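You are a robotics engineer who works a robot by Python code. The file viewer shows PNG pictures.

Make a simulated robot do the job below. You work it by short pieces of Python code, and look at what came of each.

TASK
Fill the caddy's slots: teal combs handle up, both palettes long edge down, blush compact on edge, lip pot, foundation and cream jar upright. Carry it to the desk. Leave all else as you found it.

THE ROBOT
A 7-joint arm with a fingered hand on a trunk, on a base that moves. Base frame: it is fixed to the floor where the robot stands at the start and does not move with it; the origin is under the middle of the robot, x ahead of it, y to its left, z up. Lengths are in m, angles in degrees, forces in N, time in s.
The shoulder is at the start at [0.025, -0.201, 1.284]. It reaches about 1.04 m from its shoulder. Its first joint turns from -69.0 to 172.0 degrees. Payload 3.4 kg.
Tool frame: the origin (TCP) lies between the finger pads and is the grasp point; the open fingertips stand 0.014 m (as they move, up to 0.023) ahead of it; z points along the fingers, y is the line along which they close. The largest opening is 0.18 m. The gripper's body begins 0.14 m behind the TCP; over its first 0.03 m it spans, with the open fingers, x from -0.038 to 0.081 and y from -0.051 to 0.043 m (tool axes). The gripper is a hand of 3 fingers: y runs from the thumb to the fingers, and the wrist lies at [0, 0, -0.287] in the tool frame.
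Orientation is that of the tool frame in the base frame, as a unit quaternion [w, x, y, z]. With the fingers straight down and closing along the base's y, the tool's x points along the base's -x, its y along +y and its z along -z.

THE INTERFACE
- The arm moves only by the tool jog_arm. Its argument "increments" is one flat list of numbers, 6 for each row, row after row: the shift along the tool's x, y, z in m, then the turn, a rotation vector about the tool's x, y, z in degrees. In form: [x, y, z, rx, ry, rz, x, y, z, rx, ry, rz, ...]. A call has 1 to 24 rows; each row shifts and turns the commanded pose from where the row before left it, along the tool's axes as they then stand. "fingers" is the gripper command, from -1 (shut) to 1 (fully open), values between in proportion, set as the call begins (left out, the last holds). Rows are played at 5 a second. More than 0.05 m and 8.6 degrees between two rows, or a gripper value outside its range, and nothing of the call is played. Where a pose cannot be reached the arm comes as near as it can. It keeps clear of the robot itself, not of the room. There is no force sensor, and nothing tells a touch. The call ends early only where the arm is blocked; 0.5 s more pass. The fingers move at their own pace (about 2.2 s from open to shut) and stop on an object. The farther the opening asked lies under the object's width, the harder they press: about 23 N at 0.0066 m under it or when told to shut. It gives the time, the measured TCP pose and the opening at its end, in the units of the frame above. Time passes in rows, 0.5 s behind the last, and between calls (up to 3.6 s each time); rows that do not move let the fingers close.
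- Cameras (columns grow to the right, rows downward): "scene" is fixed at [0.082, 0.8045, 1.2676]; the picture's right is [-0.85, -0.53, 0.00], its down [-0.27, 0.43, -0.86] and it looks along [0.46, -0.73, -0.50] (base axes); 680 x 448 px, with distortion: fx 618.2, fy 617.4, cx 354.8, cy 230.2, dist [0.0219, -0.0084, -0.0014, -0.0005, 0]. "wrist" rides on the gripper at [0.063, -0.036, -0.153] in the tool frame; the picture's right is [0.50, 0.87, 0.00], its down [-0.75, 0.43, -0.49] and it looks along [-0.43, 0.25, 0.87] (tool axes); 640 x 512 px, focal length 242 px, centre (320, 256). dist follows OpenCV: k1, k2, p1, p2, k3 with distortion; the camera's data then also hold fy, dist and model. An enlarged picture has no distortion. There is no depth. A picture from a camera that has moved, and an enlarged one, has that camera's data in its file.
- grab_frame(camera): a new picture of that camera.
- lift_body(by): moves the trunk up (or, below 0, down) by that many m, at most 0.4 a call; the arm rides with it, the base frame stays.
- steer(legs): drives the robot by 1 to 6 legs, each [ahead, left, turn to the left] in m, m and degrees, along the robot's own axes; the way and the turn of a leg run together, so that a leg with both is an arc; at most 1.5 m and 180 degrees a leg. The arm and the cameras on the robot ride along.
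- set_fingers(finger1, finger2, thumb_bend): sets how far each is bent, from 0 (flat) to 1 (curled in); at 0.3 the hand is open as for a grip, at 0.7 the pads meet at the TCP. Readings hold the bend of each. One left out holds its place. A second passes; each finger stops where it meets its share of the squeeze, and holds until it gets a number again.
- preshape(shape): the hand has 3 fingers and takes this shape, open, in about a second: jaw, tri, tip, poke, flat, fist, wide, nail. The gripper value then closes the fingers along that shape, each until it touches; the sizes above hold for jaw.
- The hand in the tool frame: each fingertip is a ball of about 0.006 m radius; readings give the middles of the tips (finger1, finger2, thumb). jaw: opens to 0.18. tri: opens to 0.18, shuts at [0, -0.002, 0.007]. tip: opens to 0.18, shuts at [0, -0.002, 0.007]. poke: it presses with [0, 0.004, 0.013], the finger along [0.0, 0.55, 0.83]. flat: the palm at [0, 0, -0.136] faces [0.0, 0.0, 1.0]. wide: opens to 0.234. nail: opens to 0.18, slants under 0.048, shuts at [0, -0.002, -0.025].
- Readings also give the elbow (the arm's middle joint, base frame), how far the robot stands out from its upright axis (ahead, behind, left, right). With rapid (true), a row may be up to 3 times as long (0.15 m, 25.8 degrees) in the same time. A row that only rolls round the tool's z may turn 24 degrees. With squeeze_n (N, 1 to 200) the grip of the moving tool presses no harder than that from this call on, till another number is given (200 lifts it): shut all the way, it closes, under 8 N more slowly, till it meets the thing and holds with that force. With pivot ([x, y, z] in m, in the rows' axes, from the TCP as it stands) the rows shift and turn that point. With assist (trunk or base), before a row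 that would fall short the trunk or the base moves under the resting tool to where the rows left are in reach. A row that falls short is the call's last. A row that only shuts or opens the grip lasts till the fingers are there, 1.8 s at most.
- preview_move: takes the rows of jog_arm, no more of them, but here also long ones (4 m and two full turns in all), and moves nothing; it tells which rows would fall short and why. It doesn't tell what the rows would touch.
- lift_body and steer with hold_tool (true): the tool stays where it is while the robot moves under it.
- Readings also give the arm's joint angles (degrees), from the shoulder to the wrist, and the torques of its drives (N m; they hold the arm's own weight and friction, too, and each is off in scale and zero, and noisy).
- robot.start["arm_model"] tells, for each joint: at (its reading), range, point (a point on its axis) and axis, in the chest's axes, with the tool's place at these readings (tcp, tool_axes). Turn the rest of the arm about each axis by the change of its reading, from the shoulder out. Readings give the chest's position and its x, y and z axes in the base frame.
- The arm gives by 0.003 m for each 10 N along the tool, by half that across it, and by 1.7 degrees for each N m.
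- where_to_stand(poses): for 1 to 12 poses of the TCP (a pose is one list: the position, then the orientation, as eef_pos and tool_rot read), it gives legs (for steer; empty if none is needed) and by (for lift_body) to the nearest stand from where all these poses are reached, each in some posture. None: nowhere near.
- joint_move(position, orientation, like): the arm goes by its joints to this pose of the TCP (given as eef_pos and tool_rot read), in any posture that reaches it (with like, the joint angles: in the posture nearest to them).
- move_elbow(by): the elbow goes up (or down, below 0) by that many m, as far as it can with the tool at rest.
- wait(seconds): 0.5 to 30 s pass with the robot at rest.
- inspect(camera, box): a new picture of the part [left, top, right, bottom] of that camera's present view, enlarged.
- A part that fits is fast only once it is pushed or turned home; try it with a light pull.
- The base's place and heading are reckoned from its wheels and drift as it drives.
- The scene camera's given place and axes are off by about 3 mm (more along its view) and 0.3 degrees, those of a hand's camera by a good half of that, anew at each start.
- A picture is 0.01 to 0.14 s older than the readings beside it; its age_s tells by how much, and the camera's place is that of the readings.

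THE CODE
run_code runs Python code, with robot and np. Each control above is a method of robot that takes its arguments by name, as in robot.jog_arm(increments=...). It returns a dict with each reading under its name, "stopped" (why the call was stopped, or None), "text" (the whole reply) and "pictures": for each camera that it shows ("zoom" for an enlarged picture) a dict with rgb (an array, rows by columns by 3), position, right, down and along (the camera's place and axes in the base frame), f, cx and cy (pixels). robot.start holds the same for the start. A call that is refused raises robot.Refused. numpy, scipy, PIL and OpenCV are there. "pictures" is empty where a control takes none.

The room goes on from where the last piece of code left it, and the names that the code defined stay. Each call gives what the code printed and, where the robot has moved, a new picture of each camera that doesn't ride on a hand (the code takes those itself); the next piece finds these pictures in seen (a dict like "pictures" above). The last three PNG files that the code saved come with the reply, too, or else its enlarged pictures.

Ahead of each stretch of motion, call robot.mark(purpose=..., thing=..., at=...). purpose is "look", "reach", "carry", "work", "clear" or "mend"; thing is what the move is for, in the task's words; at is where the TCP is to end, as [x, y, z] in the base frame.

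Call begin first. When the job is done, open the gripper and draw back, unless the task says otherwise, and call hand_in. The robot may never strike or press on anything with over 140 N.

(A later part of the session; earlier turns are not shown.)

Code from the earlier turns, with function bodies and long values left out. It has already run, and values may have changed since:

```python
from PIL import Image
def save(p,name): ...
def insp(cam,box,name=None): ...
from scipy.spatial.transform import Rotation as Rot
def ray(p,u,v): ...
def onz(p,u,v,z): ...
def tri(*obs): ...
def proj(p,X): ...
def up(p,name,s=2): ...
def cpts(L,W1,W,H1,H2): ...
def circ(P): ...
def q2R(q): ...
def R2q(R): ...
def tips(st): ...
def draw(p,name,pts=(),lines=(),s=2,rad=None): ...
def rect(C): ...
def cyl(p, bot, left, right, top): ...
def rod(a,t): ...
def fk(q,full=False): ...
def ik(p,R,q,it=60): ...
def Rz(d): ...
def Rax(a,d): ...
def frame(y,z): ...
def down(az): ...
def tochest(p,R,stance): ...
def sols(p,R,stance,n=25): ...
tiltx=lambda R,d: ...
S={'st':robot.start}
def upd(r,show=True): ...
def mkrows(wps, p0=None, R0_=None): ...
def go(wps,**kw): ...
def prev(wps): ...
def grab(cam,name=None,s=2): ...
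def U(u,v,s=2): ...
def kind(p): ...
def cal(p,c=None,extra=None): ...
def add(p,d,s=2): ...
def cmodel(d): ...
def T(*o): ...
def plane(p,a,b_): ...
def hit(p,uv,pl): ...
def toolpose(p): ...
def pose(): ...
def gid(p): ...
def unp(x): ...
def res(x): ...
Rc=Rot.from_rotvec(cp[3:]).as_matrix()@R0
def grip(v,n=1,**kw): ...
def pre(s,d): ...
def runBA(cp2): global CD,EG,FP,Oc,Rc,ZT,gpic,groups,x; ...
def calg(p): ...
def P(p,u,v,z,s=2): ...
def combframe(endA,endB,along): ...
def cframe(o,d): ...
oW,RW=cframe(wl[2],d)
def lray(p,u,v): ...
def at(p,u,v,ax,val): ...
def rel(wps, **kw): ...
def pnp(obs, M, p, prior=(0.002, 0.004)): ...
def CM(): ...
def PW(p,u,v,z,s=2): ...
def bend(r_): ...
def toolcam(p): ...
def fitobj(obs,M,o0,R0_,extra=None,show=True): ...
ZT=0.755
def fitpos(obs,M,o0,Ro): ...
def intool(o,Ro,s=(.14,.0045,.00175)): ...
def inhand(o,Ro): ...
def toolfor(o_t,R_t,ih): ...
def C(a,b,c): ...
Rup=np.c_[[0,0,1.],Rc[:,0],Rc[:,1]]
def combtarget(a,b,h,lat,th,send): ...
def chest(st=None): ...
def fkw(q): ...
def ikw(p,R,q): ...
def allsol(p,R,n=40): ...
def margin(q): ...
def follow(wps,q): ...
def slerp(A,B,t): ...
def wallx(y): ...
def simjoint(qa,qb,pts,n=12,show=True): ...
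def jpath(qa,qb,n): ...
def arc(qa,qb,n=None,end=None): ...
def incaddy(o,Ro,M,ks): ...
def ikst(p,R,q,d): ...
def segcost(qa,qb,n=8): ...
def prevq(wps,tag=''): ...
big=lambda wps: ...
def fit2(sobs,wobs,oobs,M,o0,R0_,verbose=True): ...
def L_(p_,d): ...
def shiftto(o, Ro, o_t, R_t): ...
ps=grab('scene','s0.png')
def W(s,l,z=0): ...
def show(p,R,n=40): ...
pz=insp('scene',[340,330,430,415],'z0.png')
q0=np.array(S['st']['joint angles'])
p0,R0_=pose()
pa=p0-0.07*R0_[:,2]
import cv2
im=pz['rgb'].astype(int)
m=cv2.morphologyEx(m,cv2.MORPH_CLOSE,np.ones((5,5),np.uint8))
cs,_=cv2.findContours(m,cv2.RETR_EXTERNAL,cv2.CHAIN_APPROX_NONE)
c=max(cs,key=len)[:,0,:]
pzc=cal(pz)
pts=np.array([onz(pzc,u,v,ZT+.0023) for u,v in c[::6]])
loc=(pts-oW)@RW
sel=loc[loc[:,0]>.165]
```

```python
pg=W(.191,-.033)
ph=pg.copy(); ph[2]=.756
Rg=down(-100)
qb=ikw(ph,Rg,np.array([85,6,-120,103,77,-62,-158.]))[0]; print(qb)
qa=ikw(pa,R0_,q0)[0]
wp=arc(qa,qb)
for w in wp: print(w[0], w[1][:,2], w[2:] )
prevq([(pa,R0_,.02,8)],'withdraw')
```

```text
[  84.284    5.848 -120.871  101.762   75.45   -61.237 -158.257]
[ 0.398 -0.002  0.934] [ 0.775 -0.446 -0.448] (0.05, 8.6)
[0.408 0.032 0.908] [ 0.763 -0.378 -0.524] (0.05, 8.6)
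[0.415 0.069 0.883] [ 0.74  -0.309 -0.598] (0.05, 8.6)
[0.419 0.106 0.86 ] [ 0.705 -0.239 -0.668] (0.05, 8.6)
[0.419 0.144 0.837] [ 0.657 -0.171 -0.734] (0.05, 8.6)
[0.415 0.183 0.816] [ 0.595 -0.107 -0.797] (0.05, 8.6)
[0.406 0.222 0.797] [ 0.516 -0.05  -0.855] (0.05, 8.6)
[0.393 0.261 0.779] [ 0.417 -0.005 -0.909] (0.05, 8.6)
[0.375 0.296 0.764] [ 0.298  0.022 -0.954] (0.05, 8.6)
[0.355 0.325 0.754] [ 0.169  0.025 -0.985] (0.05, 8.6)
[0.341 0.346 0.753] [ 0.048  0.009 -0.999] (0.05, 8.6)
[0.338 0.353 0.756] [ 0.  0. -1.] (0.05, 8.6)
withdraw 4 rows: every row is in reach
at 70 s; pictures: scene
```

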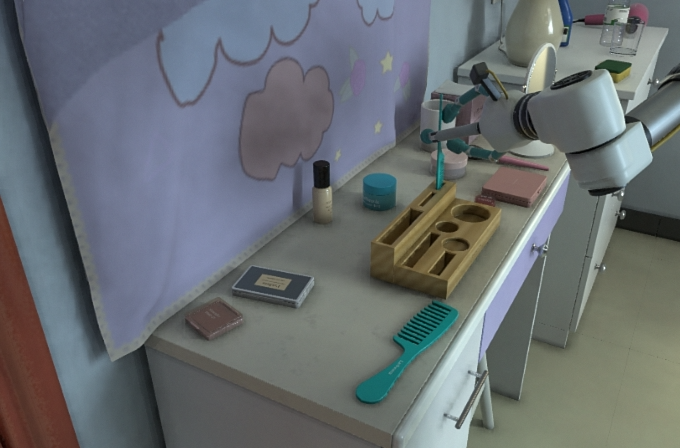

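```python
robot.mark(purpose='clear',thing='teal tail comb',at=[float(x) for x in pa])
go([(pa,R0_,.02,8)])
ps=grab('scene','s0.png')
ph2=ph.copy(); ph2[2]=.84
qa=np.array(S['st']['joint angles'])
qb=ikw(ph2,Rg,np.array([85,6,-120,103,77,-62,-158.]))[0]; print(qb)
wp=arc(qa,qb,end=(ph2,Rg))
for w in wp: print(w[0], w[1][:,2])
prevq(wp+[(ph,Rg,.03,8)],'toW')
```

```text
t 71.8 stop None pos [0.39, -0.0167, 0.9503] w 0.0235 bend [0.64, 0.64, 0.62] q [32.8, 49.2, -83.6, 133.1, -26.6, -111.3, -170.8]
  err mm [0.421 0.595 1.018] deg [-0.032  0.044  0.07 ]
[  91.964    8.333 -115.44   108.732   82.364  -66.039 -157.981]
[0.396 0.001 0.941] [ 0.778 -0.443 -0.446]
[0.41  0.036 0.919] [ 0.766 -0.373 -0.523]
[0.42  0.073 0.899] [ 0.744 -0.3   -0.597]
[0.426 0.111 0.881] [ 0.709 -0.227 -0.667]
[0.429 0.151 0.865] [ 0.661 -0.155 -0.734]
[0.426 0.191 0.851] [ 0.597 -0.088 -0.798]
[0.419 0.232 0.839] [ 0.513 -0.029 -0.858]
[0.405 0.271 0.83 ] [ 0.41   0.015 -0.912]
[0.387 0.304 0.825] [ 0.292  0.036 -0.956]
[0.366 0.329 0.826] [ 0.167  0.032 -0.985]
[0.346 0.347 0.834] [ 0.05   0.012 -0.999]
[0.338 0.353 0.84 ] [-0.  0. -1.]
toW 15 rows: every row is in reach
at 72 s; pictures: scene, s0.png
```

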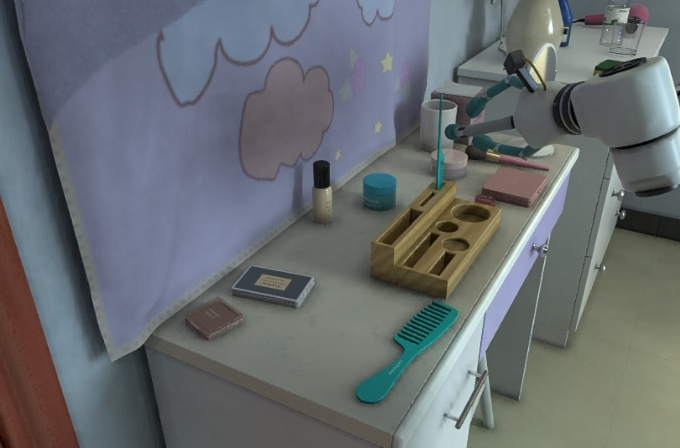

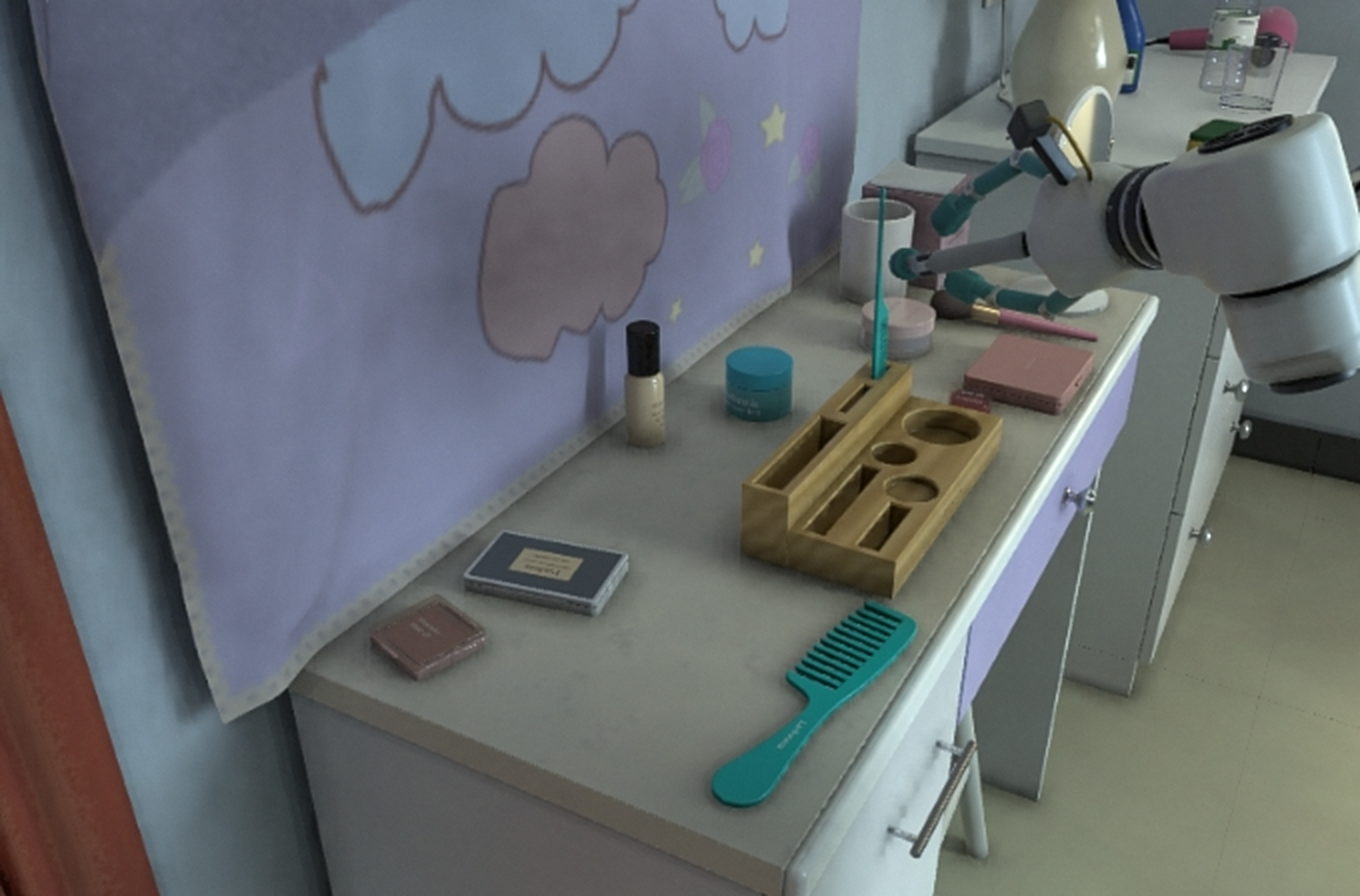

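```python
robot.mark(purpose='reach',thing='teal wide comb',at=[float(pg[0]),float(pg[1]),0.736])
upd(robot.preshape(shape='nail'))
n=len(wp)
wp2=[(w[0]+np.array([0,0,0.035*np.sin(np.pi*(i+.5)/(n-.5))]),w[1],.055,8.6) for i,w in enumerate(wp)]
wp2=[(w[0],w[1],.05,8.6) for w in wp2]
ph=pg.copy(); ph[2]=.752
path=wp2+[(ph+[0,0,.02],Rg,.03,8),(ph,Rg,.02,8)]
print(len(mkrows(path)))
prevq(path,'toW')
go(path,fingers=-0.47)
print(S['st']['fingertips'])
pw=grab('wrist','w0.png'); pz=insp('scene',[330,310,450,415],'z0.png')
```

```text
t 72.7 stop None pos [0.3898, -0.0169, 0.9508] w 0.1796 bend [0.3, 0.3, 0.3] q [32.8, 49.2, -83.6, 133.1, -26.6, -111.4, -170.8]
16
toW 16 rows: every row is in reach
t 76.5 stop None pos [0.3382, 0.3535, 0.7502] w 0.0485 bend [0.64, 0.64, 0.48] q [63.4, 11.6, -98.6, 100.9, 60.2, -82.7, -166.4]
  err mm [ 0.396 -0.74  -2.434] deg [-0.443 -0.194  0.147]
[[0.0258, 0.0151, -0.0238], [-0.0256, 0.0152, -0.0237], [-0.0004, -0.0299, -0.0242]]
at 77 s; pictures: scene, w0.png, z0.png
```

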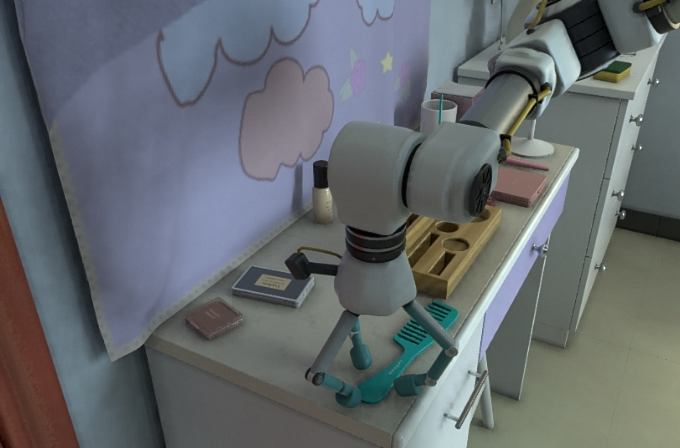

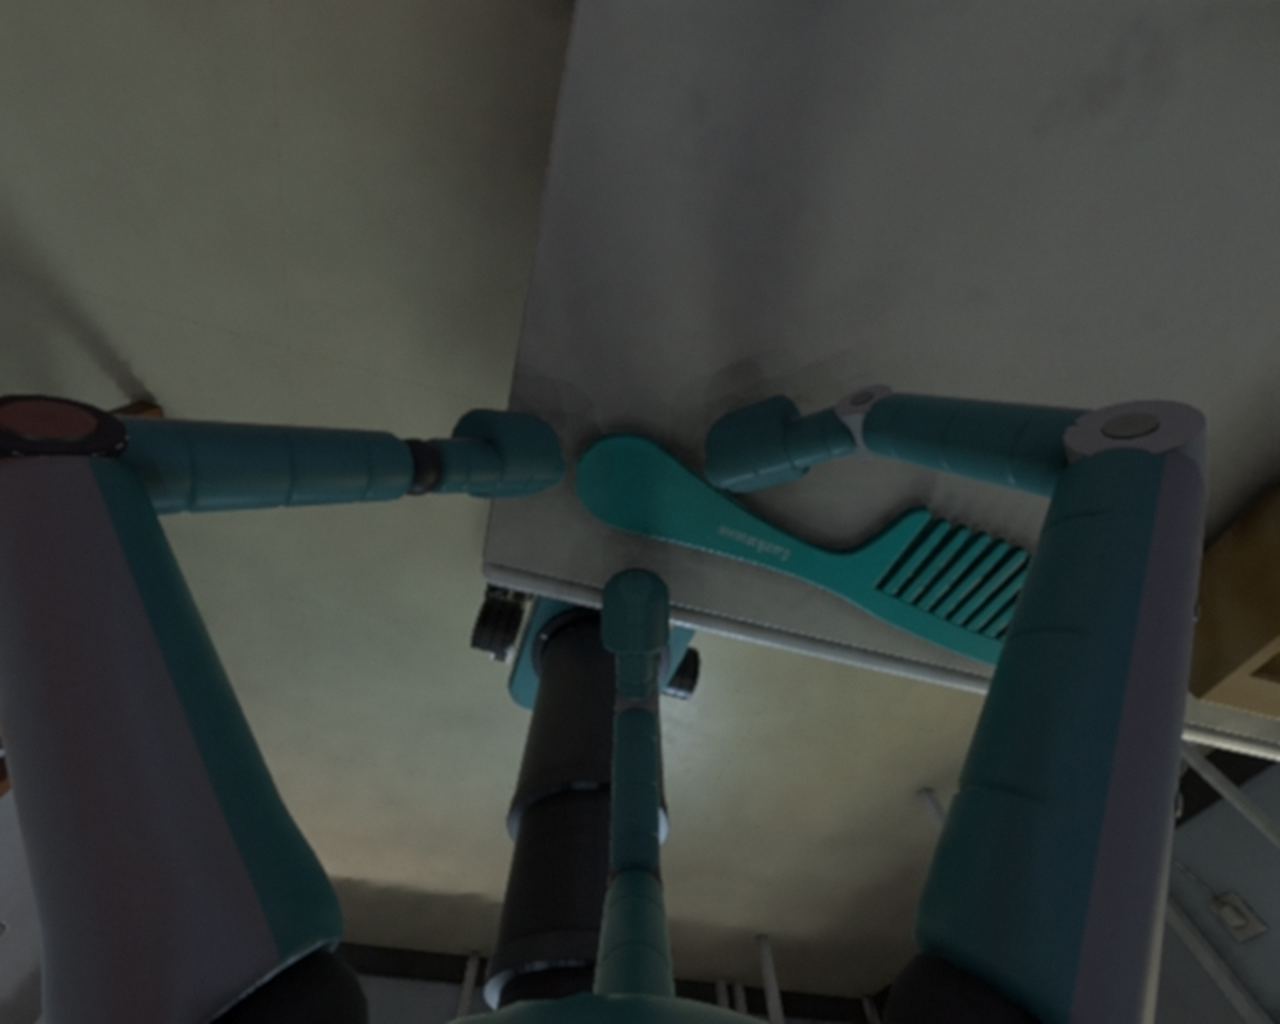

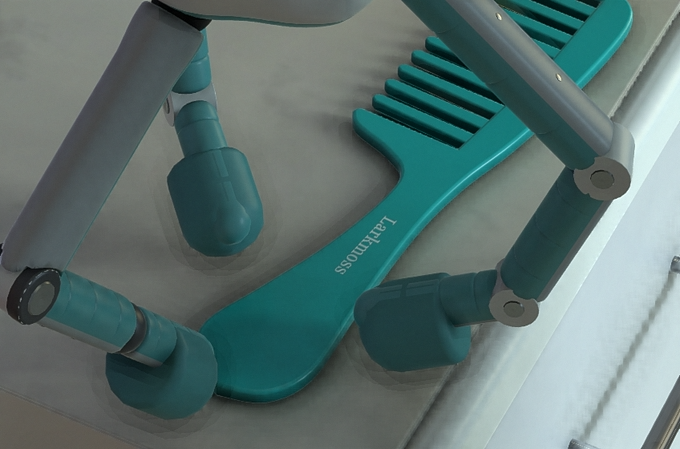

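```python
pz=insp('wrist',[265,190,385,290],'z1.png')
pzc=cal(pz)
p,R=pose(); print(p, R[:,2])
# draw the scene-measured outline and the landing places of the tips
tp=np.array(S['st']['fingertips'])
land=[p+R@t for t in tp]
land=[np.array([l[0],l[1],ZT+.0023]) for l in land]
img=pz['rgb'].copy()
for X in list(pts)+land+[np.array([p[0],p[1],ZT+.0023])]:
    u,v=proj(pzc,X); cv2.circle(img,(int(round(u)),int(round(v))),2,(255,255,0),-1)
from PIL import Image
Image.fromarray(img).resize((img.shape[1]*2,img.shape[0]*2)).save('z1.png')
print([(np.round((l-oW)@RW*1000,1)) for l in land])
```

```text
[0.338 0.352 0.75 ] [ 0.003 -0.008 -1.   ]
Traceback (most recent call last):
  File "code91", line 10, in <module>
    u,v=proj(pzc,X); cv2.circle(img,(int(round(u)),int(round(v))),2,(255,255,0),-1)
    ^^^
ValueError: not enough values to unpack (expected 2, got 1)
at 77 s; pictures: z1.png
```

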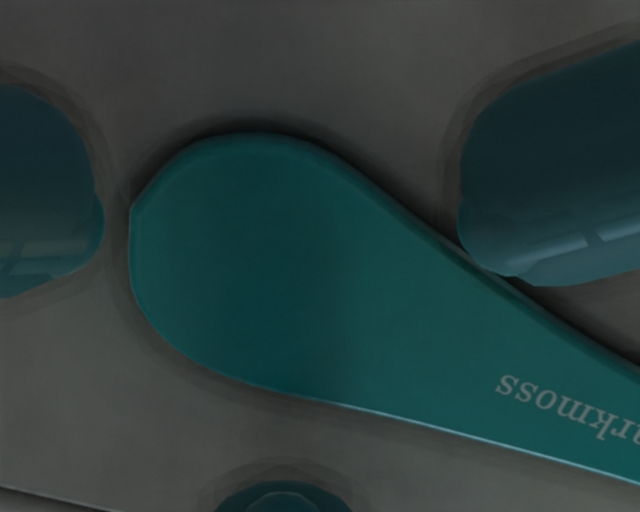

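```python
def mark_pts(pic,name,Xs,s=2,col=(255,255,0),rad=2,lines=()):
    pc=cal(pic); img=cv2.resize(pic['rgb'],None,fx=s,fy=s,interpolation=cv2.INTER_CUBIC)
    if len(Xs):
        for u,v in proj(pc,np.array(Xs)): 
            if abs(u)<1e4 and abs(v)<1e4: cv2.circle(img,(int(round((u+.5)*s-.5)),int(round((v+.5)*s-.5))),rad,col,-1)
    for Ls in lines:
        uv=((proj(pc,np.array(Ls))+.5)*s-.5).round().astype(np.int32)
        cv2.polylines(img,[uv],False,(255,60,60),1,cv2.LINE_AA)
    Image.fromarray(img).save(name)
from PIL import Image
mark_pts(pz,'z1.png',list(pts)+land+[np.array([p[0],p[1],ZT+.0023])])
print([(np.round((l-oW)@RW*1000,1)) for l in land])
```

```text
[array([173.3,  -8.1,   2.7]), array([177.4, -59.4,   2.7]), array([220.3, -30.6,   2.7])]
at 77 s; pictures: z1.png
```

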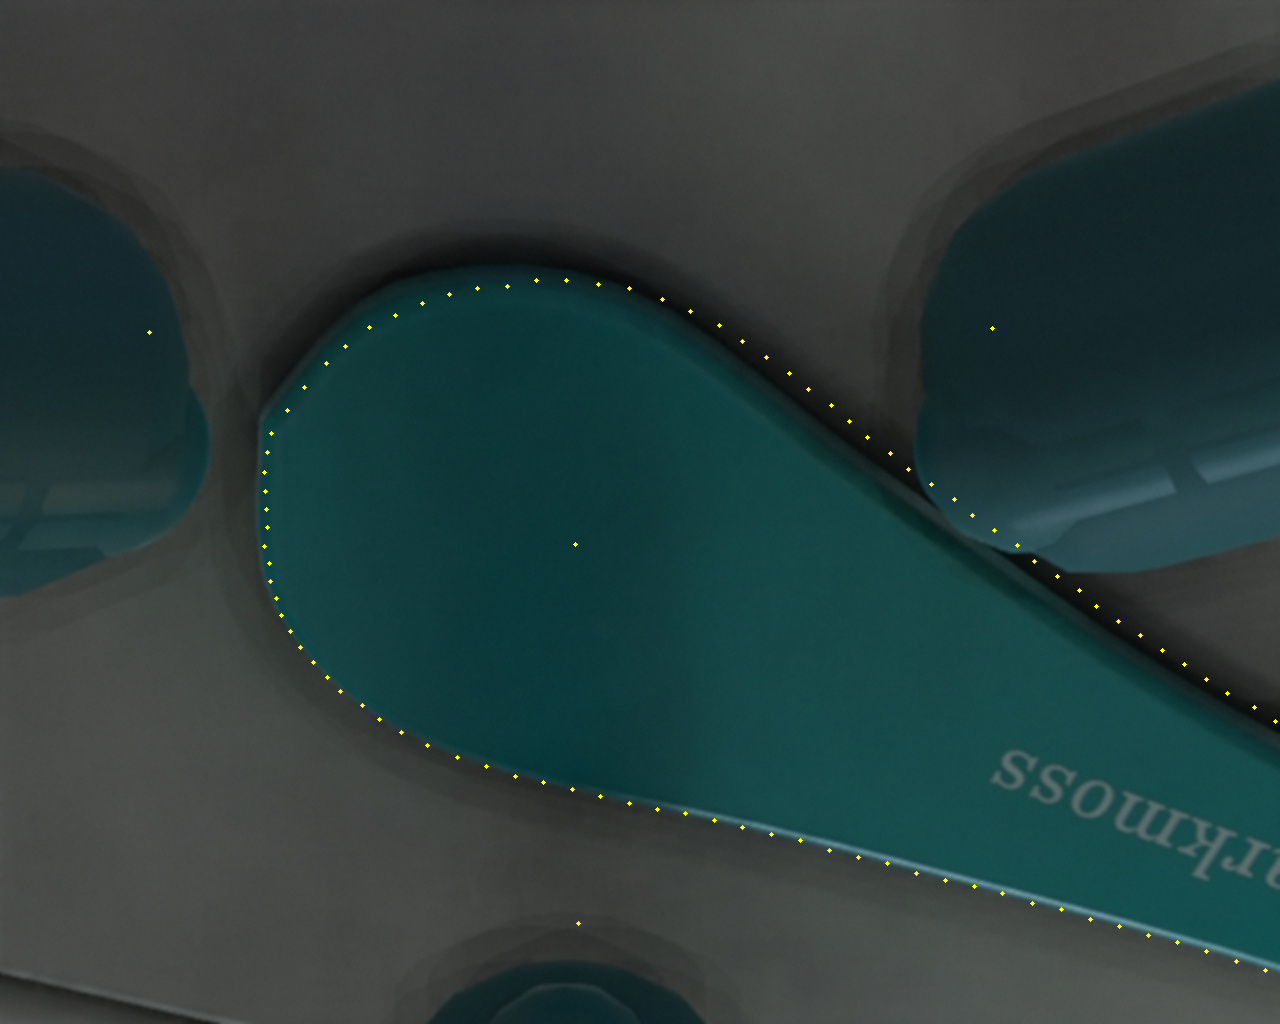

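```python
tgt=np.array([p[0],p[1]+.001,.7355])
go([(tgt,Rg,.006,3)])
print(S['st']['fingertips'], S['st']['joint torques'])
grip(-1,squeeze_n=5)
print(S['st']['fingertips'], S['st']['joint torques'])
pz=insp('wrist',[265,190,385,290],'z1.png'); pzs=insp('scene',[330,330,450,420],'z0.png')
```

```text
t 77.9 stop None pos [0.3382, 0.355, 0.7358] w 0.0477 bend [0.64, 0.64, 0.48] q [62.4, 11.5, -99.1, 99.4, 59.4, -81.0, -167.2]
  err mm [-2.018  0.942  0.887] deg [0.191 0.141 0.104]
[[0.0258, 0.0151, -0.0238], [-0.0256, 0.0152, -0.0237], [0.0003, -0.0298, -0.0247]] [18.31, -1.96, 7.62, 3.63, -0.48, 0.03, 0.01]
t 78.8 stop None pos [0.3377, 0.3555, 0.7356] w 0.0329 bend [0.68, 0.68, 0.48] q [62.3, 11.5, -99.1, 99.4, 59.4, -80.9, -167.3]
  tips [[0.0194, 0.011, -0.0257], [-0.0199, 0.0112, -0.0236], [0.0002, -0.0233, -0.0253]]
[[0.0194, 0.011, -0.0257], [-0.0199, 0.0112, -0.0236], [0.0002, -0.0233, -0.0253]] [18.08, -1.69, 6.68, 2.86, -0.51, -0.18, -0.01]
at 79 s; pictures: scene, z1.png, z0.png
```

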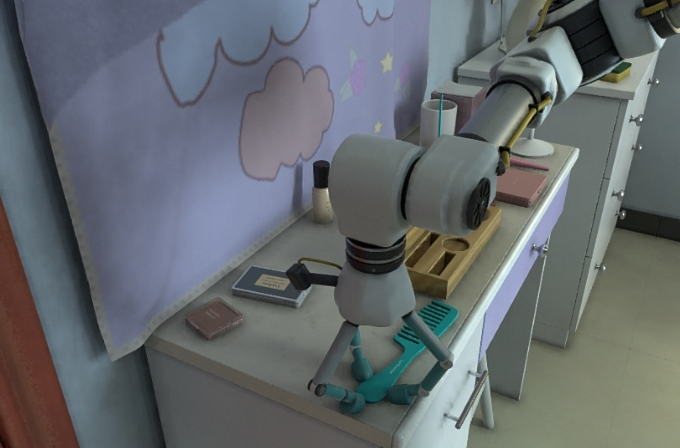

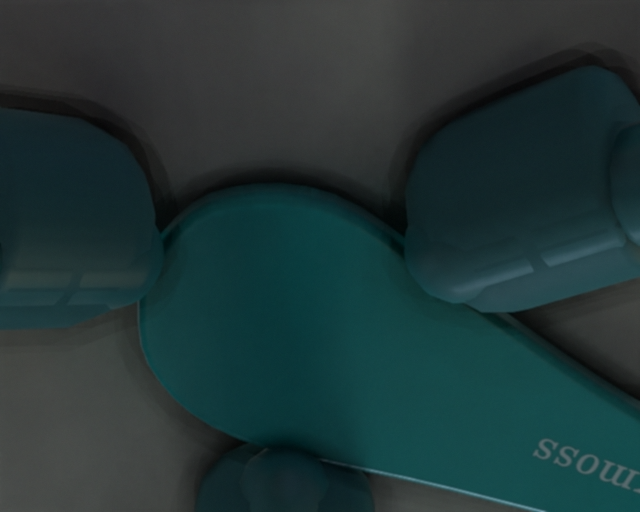

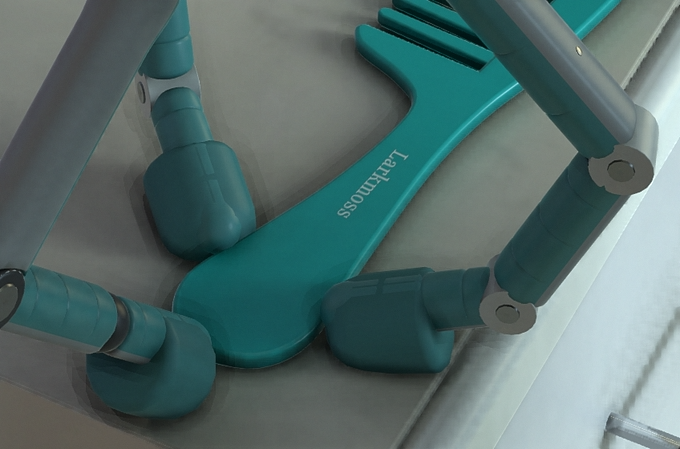

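```python
robot.mark(purpose='carry',thing='teal wide comb',at=[0.477,-0.009,0.96])
rel([(np.array([0,0,0.0]),None,.008),(np.array([0,0,.016]),None,.008)],fingers=-1,squeeze_n=15) if False else None
r=robot.jog_arm(increments=[0,0,0,0,0,0]+[0,0,-.008,0,0,0]*2,fingers=-1,squeeze_n=15); upd(r)
print(S['st']['fingertips'], S['st']['joint torques'])
pz=insp('wrist',[265,190,385,290],'z1.png'); pzs=insp('scene',[330,270,490,420],'z0.png')
```

```text
t 80.8 stop None pos [0.3379, 0.3539, 0.7501] w 0.0317 bend [0.69, 0.68, 0.48] q [63.4, 12.0, -98.3, 101.1, 60.5, -82.3, -166.8]
[[0.0195, 0.0084, -0.0259], [-0.0188, 0.0108, -0.025], [0.0001, -0.0187, -0.0284]] [20.83, -2.18, 8.94, 4.04, -0.75, -0.06, 0.05]
at 81 s; pictures: scene, z1.png, z0.png
```

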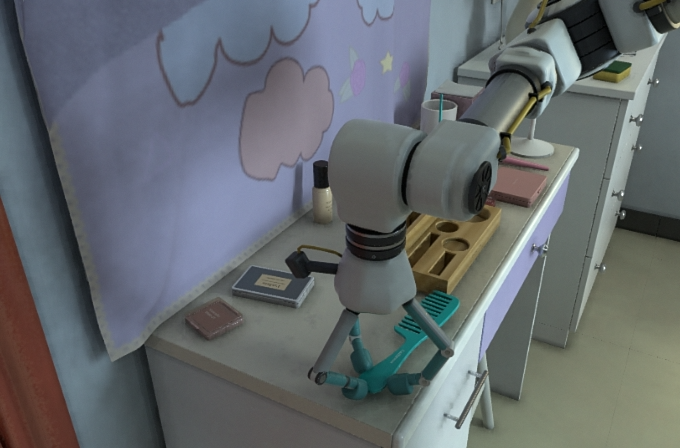

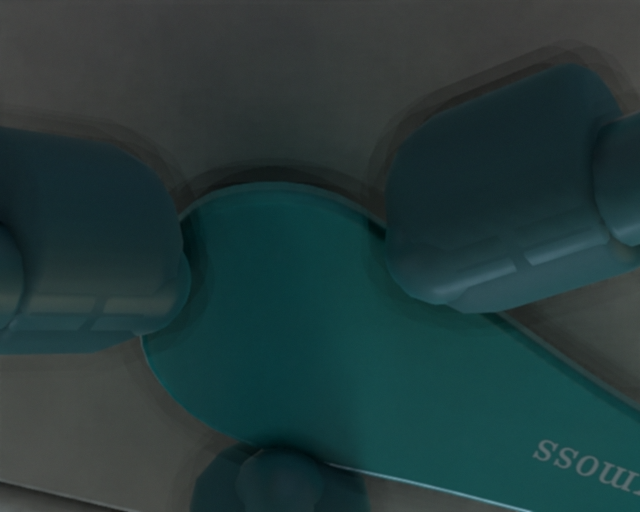

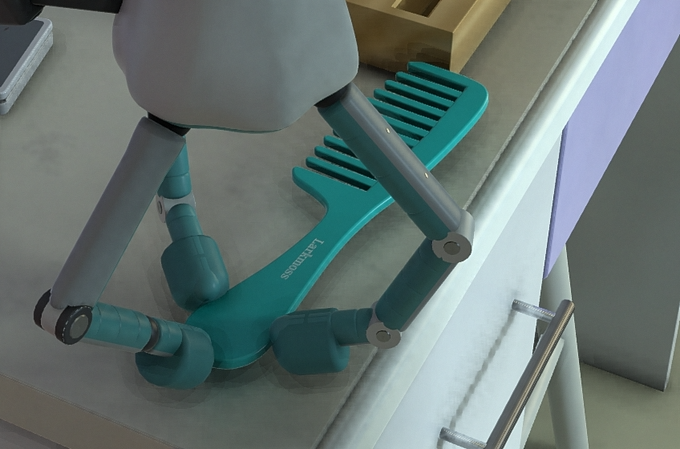

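```python
zs=insp('scene',[385,285,475,360]); zw=insp('wrist',[400,220,530,350])
Wa=np.array([*FP['Wa'][:2],.7596]); Wb=np.array([*FP['Wb'][:2],.7596])
print(FP['Wa'],FP['Wb'])
dz=np.array([0,-.0016,.0145])
mark_pts(zs,'z0.png',[Wa+dz,Wb+dz]); mark_pts(zw,'z1.png',[Wa+dz,Wb+dz])
```

```text
[0.33  0.255 0.759] [0.324 0.167 0.76 ]
at 81 s; pictures: z0.png, z1.png
```

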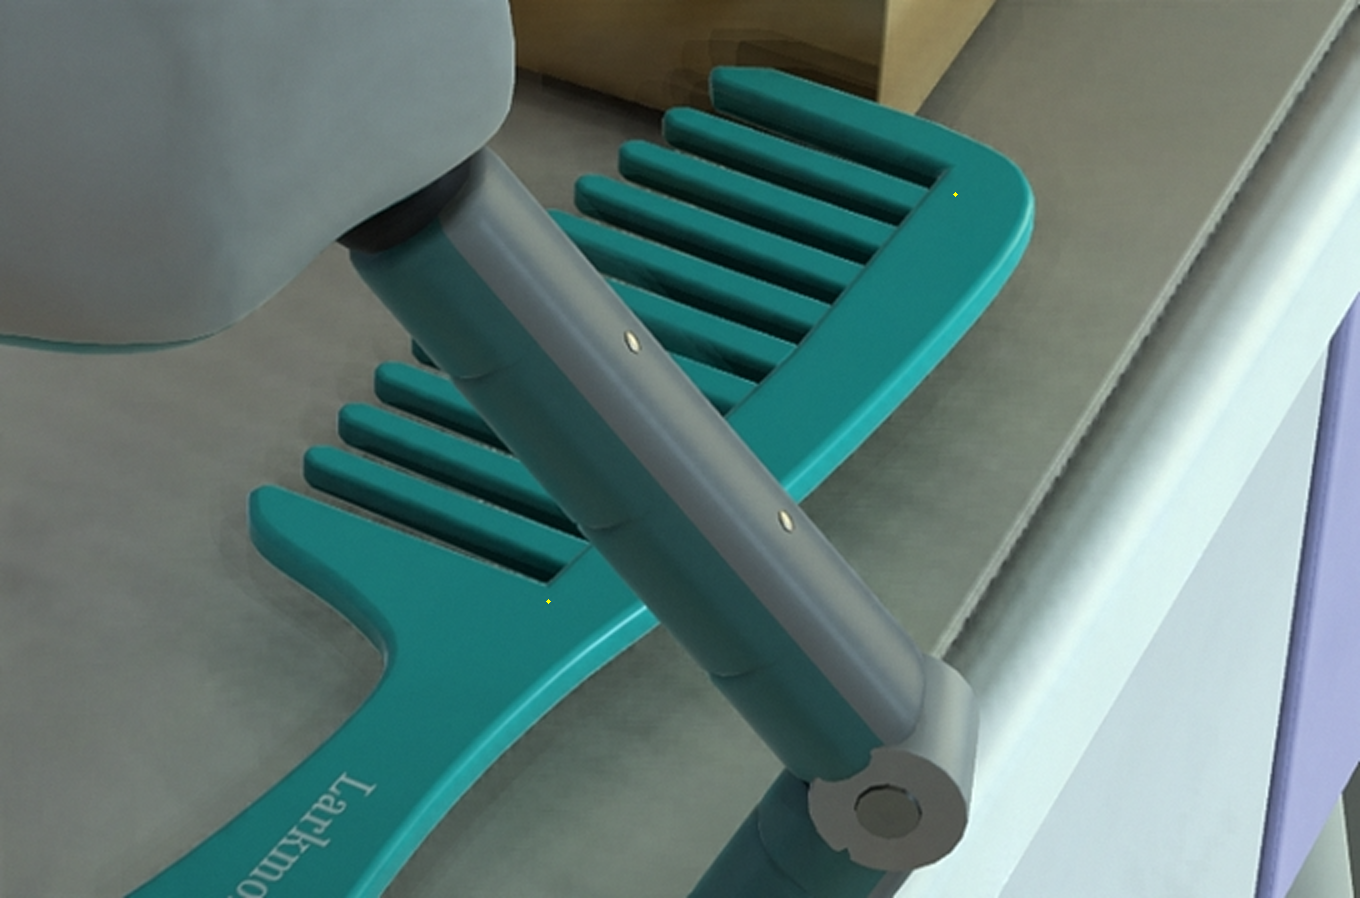

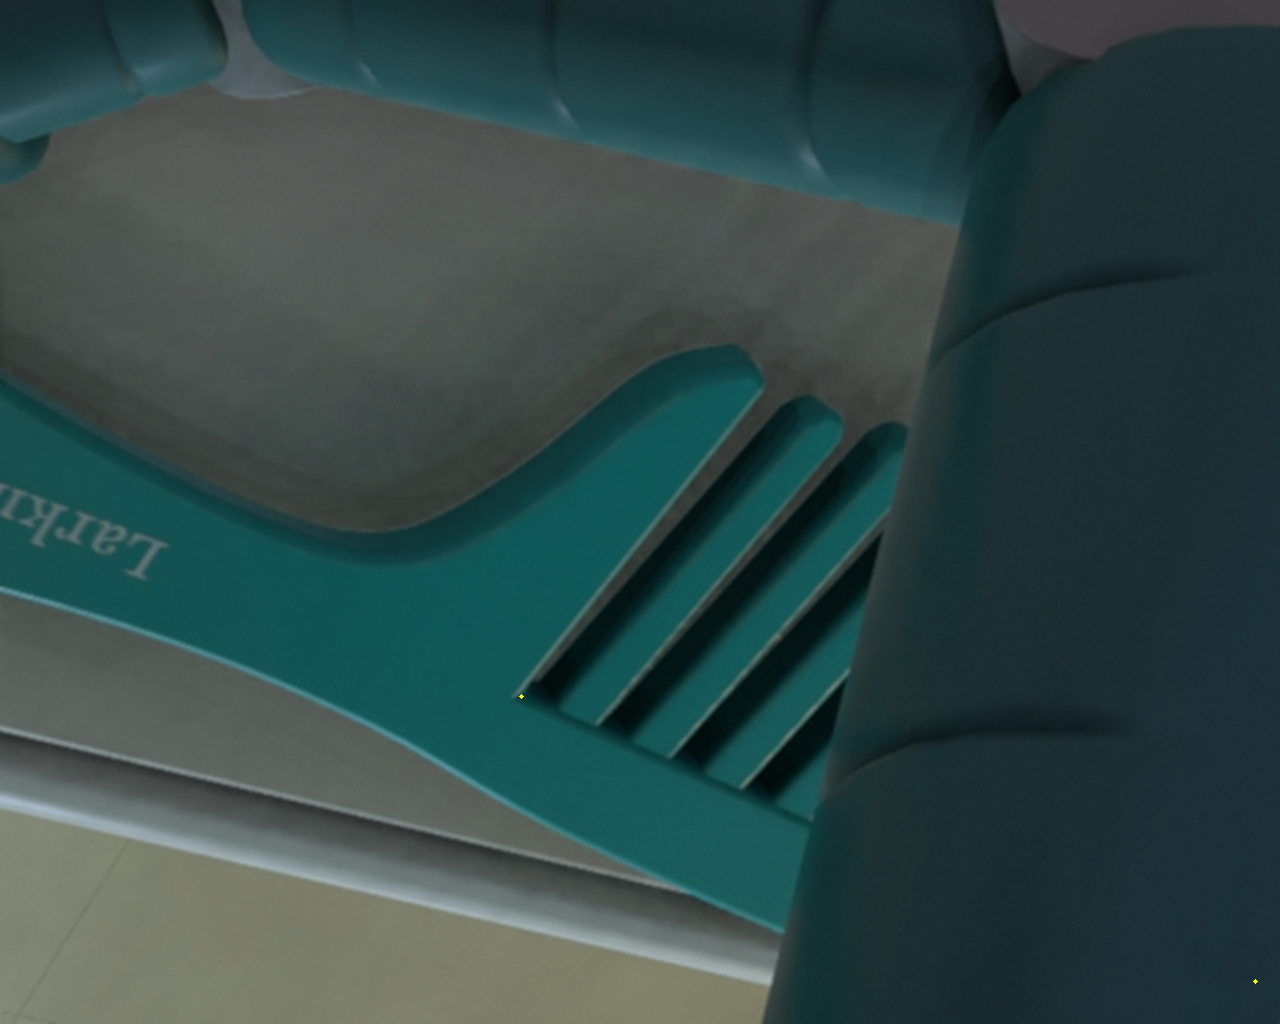

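```python
p,R=pose()
def onplane(pic,u,v,X0,nrm):
    pc=cal(pic); d=ray(pc,u,v); 
    d=np.array(d); 
    if d.ndim>1: d=d[1]
    o=np.array(pc['position']); t=((X0-o)@nrm)/(d@nrm); return o+t*d
e2=R@np.array([np.cos(np.radians(150)),np.sin(np.radians(150)),0]); n2=np.cross(R[:,2],e2)
if n2@(np.array(cal(pzs)['position'])-p)<0: n2=-n2
for nm,(u,v),off in (('dip',(385,338),.006),('pip',(452,249),.008),('tip',(283,338),0)):
    X=onplane(pzs,u,v,p+off*n2,n2); print(nm,(X-p)@e2,(X-p)@R[:,2])
# in-hand pose of the comb (approx.)
oH=oW+np.array([0,-.0016,.0165]); 
ihW=(R.T@(oH-p),R.T@RW)
def combpose(h,a=.1633,b=.1013):
    return C(a,b,.0597+h)-Rup@np.array([-.002,-.022,.0027]),Rup
def tool_for(o_t,R_t,ih):
    Rt=R_t@ih[1].T; return o_t-Rt@ih[0],Rt
ph,Rh=tool_for(*combpose(.02),ihW); print(ph,Rh)
qn=np.array(S['st']['joint angles'])
cp=np.array([[0,-.045,0],[0,0,0],[.1,0,0],[.1,-.045,0]])@ihW[1].T+ihW[0]
for qi in ([10,66,-52,121,-61,-51,-65],[35,70,-80,121,-60,-58,-58],[56,72,-106,121,-58,-65,-53]):
    qb=ikw(ph,Rh,np.array(qi,float))[0]; print(qb)
    qa=ikw(p+[0,0,.06],R,qn)[0]
    for w in arc(qa,qb):
        X=cp@w[1].T+w[0]; print(w[0],w[1][:,2],'head',X[0],X[1])
```

```text
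dip 0.06001498074926285 -0.03743044034936788
pip 0.08111895448525157 -0.08508676341073891
tip 0.021637163758175215 -0.02421245024072297
[0.475 0.002 1.032] [[ 0.066 -0.003  0.998]
 [-0.994  0.083  0.066]
 [-0.083 -0.997  0.003]]
[  9.093  65.04  -51.771 121.194 -60.99  -51.425 -61.662]
[0.348 0.352 0.809] [ 0.023  0.029 -0.999] head [0.308 0.163 0.829] [0.352 0.156 0.83 ]
[0.368 0.347 0.807] [ 0.082  0.074 -0.994] head [0.306 0.163 0.815] [0.35  0.152 0.818]
[0.389 0.34  0.806] [ 0.146  0.111 -0.983] head [0.307 0.164 0.801] [0.348 0.147 0.805]
[0.41  0.329 0.806] [ 0.213  0.139 -0.967] head [0.309 0.164 0.787] [0.348 0.143 0.793]
[0.43  0.315 0.807] [ 0.283  0.159 -0.946] head [0.313 0.163 0.775] [0.349 0.137 0.782]
[0.45  0.297 0.81 ] [ 0.355  0.169 -0.919] head [0.319 0.162 0.763] [0.351 0.132 0.771]
[0.469 0.276 0.814] [ 0.429  0.169 -0.887] head [0.327 0.158 0.753] [0.355 0.124 0.761]
[0.486 0.252 0.82 ] [ 0.504  0.161 -0.849] head [0.337 0.153 0.744] [0.361 0.116 0.752]
[0.502 0.225 0.829] [ 0.579  0.143 -0.803] head [0.349 0.145 0.738] [0.369 0.106 0.745]
[0.515 0.194 0.839] [ 0.652  0.117 -0.749] head [0.364 0.135 0.733] [0.379 0.093 0.74 ]
[0.526 0.161 0.852] [ 0.723  0.085 -0.686] head [0.379 0.121 0.732] [0.39  0.078 0.738]
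[0.533 0.127 0.87 ] [ 0.79   0.048 -0.611] head [0.396 0.104 0.734] [0.402 0.06  0.739]
[0.536 0.091 0.891] [ 0.853  0.01  -0.522] head [0.413 0.084 0.741] [0.416 0.039 0.744]
[0.534 0.057 0.917] [ 0.908 -0.022 -0.419] head [0.43  0.062 0.753] [0.429 0.017 0.756]
[0.526 0.028 0.948] [ 0.953 -0.04  -0.3  ] head [0.444 0.04  0.773] [ 0.442 -0.005  0.774]
[0.511 0.007 0.983] [ 0.985 -0.029 -0.172] head [0.452 0.021 0.799] [ 0.45  -0.024  0.798]
[ 0.488 -0.     1.017] [ 0.999  0.023 -0.049] head [0.452 0.012 0.827] [ 0.453 -0.033  0.826]
[0.475 0.002 1.032] [0.998 0.065 0.003] head [0.448 0.011 0.839] [ 0.451 -0.033  0.839]
[ 33.165  70.38  -80.191 121.345 -59.369 -60.136 -54.311]
[0.35  0.347 0.809] [ 0.029  0.015 -0.999] head [0.31  0.158 0.831] [0.354 0.152 0.832]
[0.374 0.334 0.806] [ 0.099  0.035 -0.995] head [0.312 0.15  0.82 ] [0.355 0.139 0.824]
[0.398 0.318 0.804] [ 0.171  0.049 -0.984] head [0.315 0.143 0.808] [0.356 0.126 0.815]
[0.42  0.301 0.805] [ 0.244  0.057 -0.968] head [0.319 0.135 0.797] [0.358 0.114 0.805]
[0.442 0.281 0.807] [ 0.319  0.059 -0.946] head [0.325 0.128 0.785] [0.36  0.103 0.796]
[0.462 0.26  0.81 ] [ 0.394  0.056 -0.917] head [0.332 0.121 0.775] [0.364 0.091 0.787]
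[0.481 0.237 0.816] [ 0.469  0.047 -0.882] head [0.341 0.113 0.765] [0.368 0.08  0.778]
[0.498 0.211 0.824] [ 0.543  0.034 -0.839] head [0.351 0.104 0.756] [0.374 0.068 0.77 ]
[0.513 0.185 0.835] [ 0.615  0.017 -0.788] head [0.363 0.094 0.75 ] [0.382 0.056 0.764]
[0.525 0.157 0.848] [ 0.685 -0.004 -0.728] head [0.377 0.084 0.745] [0.391 0.043 0.759]
[0.534 0.129 0.863] [ 0.752 -0.025 -0.659] head [0.392 0.072 0.744] [0.402 0.03  0.757]
[0.54  0.101 0.882] [ 0.814 -0.045 -0.579] head [0.408 0.059 0.746] [0.414 0.016 0.758]
[0.542 0.073 0.905] [ 0.87  -0.061 -0.488] head [0.424 0.045 0.753] [0.426 0.002 0.762]
[0.538 0.048 0.93 ] [ 0.92  -0.068 -0.387] head [0.438 0.032 0.764] [ 0.438 -0.012  0.772]
[0.529 0.026 0.959] [ 0.959 -0.062 -0.276] head [0.45  0.02  0.781] [ 0.448 -0.024  0.786]
[0.513 0.01  0.989] [ 0.987 -0.033 -0.16 ] head [0.456 0.012 0.803] [ 0.455 -0.033  0.806]
[0.49  0.002 1.018] [ 0.999  0.025 -0.048] head [0.454 0.01  0.827] [ 0.455 -0.035  0.828]
[0.475 0.002 1.032] [0.998 0.066 0.003] head [0.448 0.012 0.839] [ 0.451 -0.033  0.839]
[  55.366   70.822 -105.51   121.535  -57.647  -66.231  -49.333]
[0.351 0.344 0.809] [ 0.034  0.005 -0.999] head [0.311 0.155 0.833] [0.356 0.149 0.835]
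[0.378 0.325 0.806] [ 0.114  0.004 -0.994] head [0.317 0.142 0.825] [0.36 0.13 0.83]
[0.404 0.305 0.806] [ 0.194  0.    -0.981] head [0.323 0.129 0.816] [0.364 0.113 0.825]
[0.429 0.283 0.807] [ 0.274 -0.007 -0.962] head [0.329 0.116 0.807] [0.368 0.096 0.819]
[0.452 0.26  0.811] [ 0.354 -0.017 -0.935] head [0.337 0.104 0.798] [0.372 0.08  0.813]
[0.474 0.236 0.817] [ 0.433 -0.029 -0.901] head [0.346 0.092 0.79 ] [0.377 0.065 0.806]
[0.493 0.211 0.825] [ 0.511 -0.043 -0.859] head [0.356 0.081 0.781] [0.384 0.05  0.799]
[0.51  0.186 0.836] [ 0.585 -0.058 -0.809] head [0.368 0.069 0.774] [0.391 0.036 0.793]
[0.525 0.16  0.849] [ 0.657 -0.073 -0.75 ] head [0.381 0.058 0.768] [0.399 0.022 0.788]
[0.536 0.135 0.864] [ 0.725 -0.086 -0.684] head [0.395 0.047 0.764] [0.409 0.009 0.784]
[0.545 0.109 0.882] [ 0.788 -0.096 -0.609] head [0.41  0.036 0.763] [ 0.419 -0.004  0.781]
[0.549 0.085 0.902] [ 0.845 -0.102 -0.526] head [0.425 0.026 0.765] [ 0.43  -0.015  0.782]
[0.548 0.063 0.924] [ 0.895 -0.1   -0.435] head [0.439 0.017 0.77 ] [ 0.441 -0.026  0.785]
[0.543 0.043 0.948] [ 0.937 -0.089 -0.339] head [0.451 0.01  0.78 ] [ 0.451 -0.034  0.792]
[0.532 0.026 0.972] [ 0.969 -0.065 -0.239] head [0.459 0.005 0.793] [ 0.458 -0.039  0.802]
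[0.515 0.012 0.997] [ 0.99  -0.027 -0.138] head [0.462 0.004 0.81 ] [ 0.461 -0.041  0.815]
[0.49  0.004 1.021] [ 0.999  0.03  -0.042] head [0.456 0.008 0.83 ] [ 0.457 -0.037  0.831]
[0.475 0.002 1.032] [0.998 0.066 0.003] head [0.448 0.012 0.839] [ 0.451 -0.033  0.839]
at 81 s; pictures: none, as the robot has not moved
```

```python
def combpose(h,a=.1625,b=.1013,lean=1.5):
    Rt=Rax(Rc[:,1],-lean)@Rup if False else Rot.from_rotvec(Rc[:,1]*np.radians(-lean)).as_matrix()@Rup
    return C(a,b,.0597+h)-Rt@np.array([-.002,-.022,.0027]),Rt
o_t,R_t=combpose(.022); print(R_t[:,0]@Rc)
ph,Rh=tool_for(o_t,R_t,ihW)
qb=ikw(ph,Rh,np.array([20,68,-65,121,-60,-55,-60.]))[0]
qa=ikw(p+[0,0,.06],R,qn)[0]
A=arc(qa,qb,end=(ph,Rh))
hd=np.array([-.002,-.022,.0027])@ihW[1].T+ihW[0]
h0=p+R@hd; h1=ph+Rh@hd; print(h0,h1)
from scipy.interpolate import PchipInterpolator as PI
n=len(A)
tt=[0,.2,.45,.75,.9,1]
H=np.array([h0+[0,0,.05],[.332,.165,.862],[.365,.125,.868],[.425,.045,.866],[.446,.004,.855],h1])
f=PI(tt,H)
path=[(p+[0,0,.02],R,.02,8),(p+[0,0,.05],R,.03,8)]
for i,w in enumerate(A):
    t=(i+1)/n; path.append((f(t)-w[1]@hd,w[1],.05,8.6))
q=qn.copy()
for w in path:
    X=cp@w[1].T+w[0]; q,e=ikw(w[0],w[1],q); print(w[0],'head',X[0],X[1],np.round(q),e)
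rows=np.array(mkrows(path)); print(len(rows),np.linalg.norm(rows[:,:3],axis=1),np.linalg.norm(rows[:,3:],axis=1))
prevq(path,'carry')
```

```text
[-0.026  0.     1.   ]
[0.331 0.158 0.774] [ 0.453 -0.01   0.839]
[0.338 0.353 0.77 ] head [0.309 0.162 0.796] [0.354 0.158 0.796] [  65.   12.  -97.  103.   62.  -84. -166.] 0
[0.338 0.353 0.8  ] head [0.309 0.162 0.826] [0.354 0.158 0.826] [  67.   13.  -95.  105.   64.  -86. -165.] 0
[0.349 0.357 0.819] head [0.309 0.168 0.84 ] [0.353 0.161 0.842] [  68.   13.  -94.  106.   64.  -87. -162.] 0
[0.372 0.356 0.841] head [0.31  0.172 0.852] [0.353 0.161 0.855] [  68.   15.  -92.  108.   61.  -87. -156.] 0
[0.393 0.351 0.86 ] head [0.311 0.175 0.859] [0.352 0.159 0.865] [  69.   17.  -91.  110.   58.  -87. -150.] 0
[0.413 0.342 0.876] head [0.313 0.177 0.862] [0.352 0.156 0.869] [  69.   19.  -90.  112.   54.  -86. -145.] 0
[0.436 0.327 0.891] head [0.319 0.174 0.864] [0.355 0.148 0.872] [  68.   21.  -89.  113.   50.  -86. -139.] 0
[0.459 0.304 0.906] head [0.329 0.166 0.865] [0.361 0.136 0.874] [  68.   24.  -88.  115.   46.  -86. -135.] 0
[0.48  0.278 0.922] head [0.34  0.156 0.865] [0.369 0.123 0.876] [  67.   28.  -87.  117.   41.  -85. -130.] 0
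[0.499 0.25  0.938] head [0.352 0.146 0.866] [0.376 0.109 0.877] [  66.   31.  -86.  119.   36.  -85. -125.] 0
[0.514 0.221 0.953] head [0.364 0.135 0.866] [0.383 0.096 0.877] [  65.   35.  -85.  121.   31.  -84. -121.] 0
[0.526 0.19  0.969] head [0.377 0.122 0.866] [0.392 0.081 0.876] [  64.   39.  -84.  123.   25.  -83. -116.] 0
[0.535 0.158 0.986] head [0.391 0.107 0.866] [0.402 0.064 0.875] [  62.   42.  -83.  125.   18.  -82. -111.] 0
[0.54  0.126 1.001] head [0.405 0.091 0.866] [0.411 0.048 0.874] [  59.   46.  -82.  127.   10.  -81. -106.] 0
[0.538 0.096 1.017] head [0.417 0.076 0.866] [0.42  0.031 0.873] [  56.   50.  -82.  128.    2.  -79. -101.] 0
[0.531 0.069 1.03 ] head [0.428 0.06  0.865] [0.428 0.016 0.871] [ 52.  55. -82. 129.  -9. -77. -94.] 0
[0.518 0.044 1.039] head [0.437 0.044 0.862] [ 0.435 -0.001  0.866] [ 47.  59. -82. 130. -21. -73. -86.] 0
[0.502 0.025 1.043] head [0.443 0.029 0.857] [ 0.442 -0.016  0.86 ] [ 42.  64. -82. 128. -35. -68. -76.] 0
[0.483 0.014 1.041] head [0.446 0.019 0.851] [ 0.447 -0.026  0.852] [ 37.  68. -82. 125. -50. -64. -64.] 0
[0.475 0.007 1.033] head [0.448 0.012 0.841] [ 0.451 -0.033  0.842] [ 35.  70. -82. 122. -59. -61. -57.] 0
20 [0.02  0.03  0.022 0.031 0.029 0.027 0.031 0.036 0.037 0.037 0.036 0.037 0.037 0.036 0.033 0.031 0.029 0.026 0.022 0.013] [0.    0.    3.796 7.589 7.589 7.589 7.589 7.589 7.589 7.589 7.588 7.588 7.587 7.586 7.584 7.58  7.573 7.563 7.552 3.79 ]
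carry 20 rows: every row is in reach
at 81 s; pictures: scene
```

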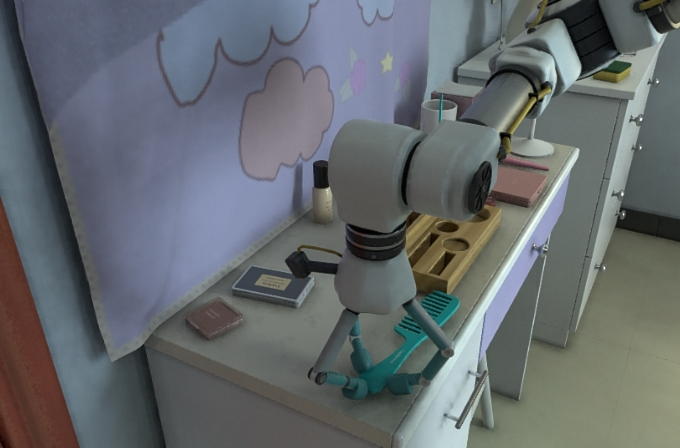

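```python
go(path)
print(S['st']['fingertips'])
ps=grab('scene','s0.png'); pw=grab('wrist','w0.png')
```

```text
t 85.5 stop None pos [0.475, 0.0073, 1.035] w 0.0303 bend [0.69, 0.68, 0.48] q [35.0, 69.4, -82.4, 122.5, -58.2, -62.3, -57.7]
  err mm [-0.699 -0.729  0.935] deg [ 0.116 -0.034 -0.439]
[[0.0187, 0.0102, -0.025], [-0.0206, 0.0106, -0.0246], [-0.0001, -0.0183, -0.0273]]
at 85 s; pictures: scene, s0.png, w0.png
```

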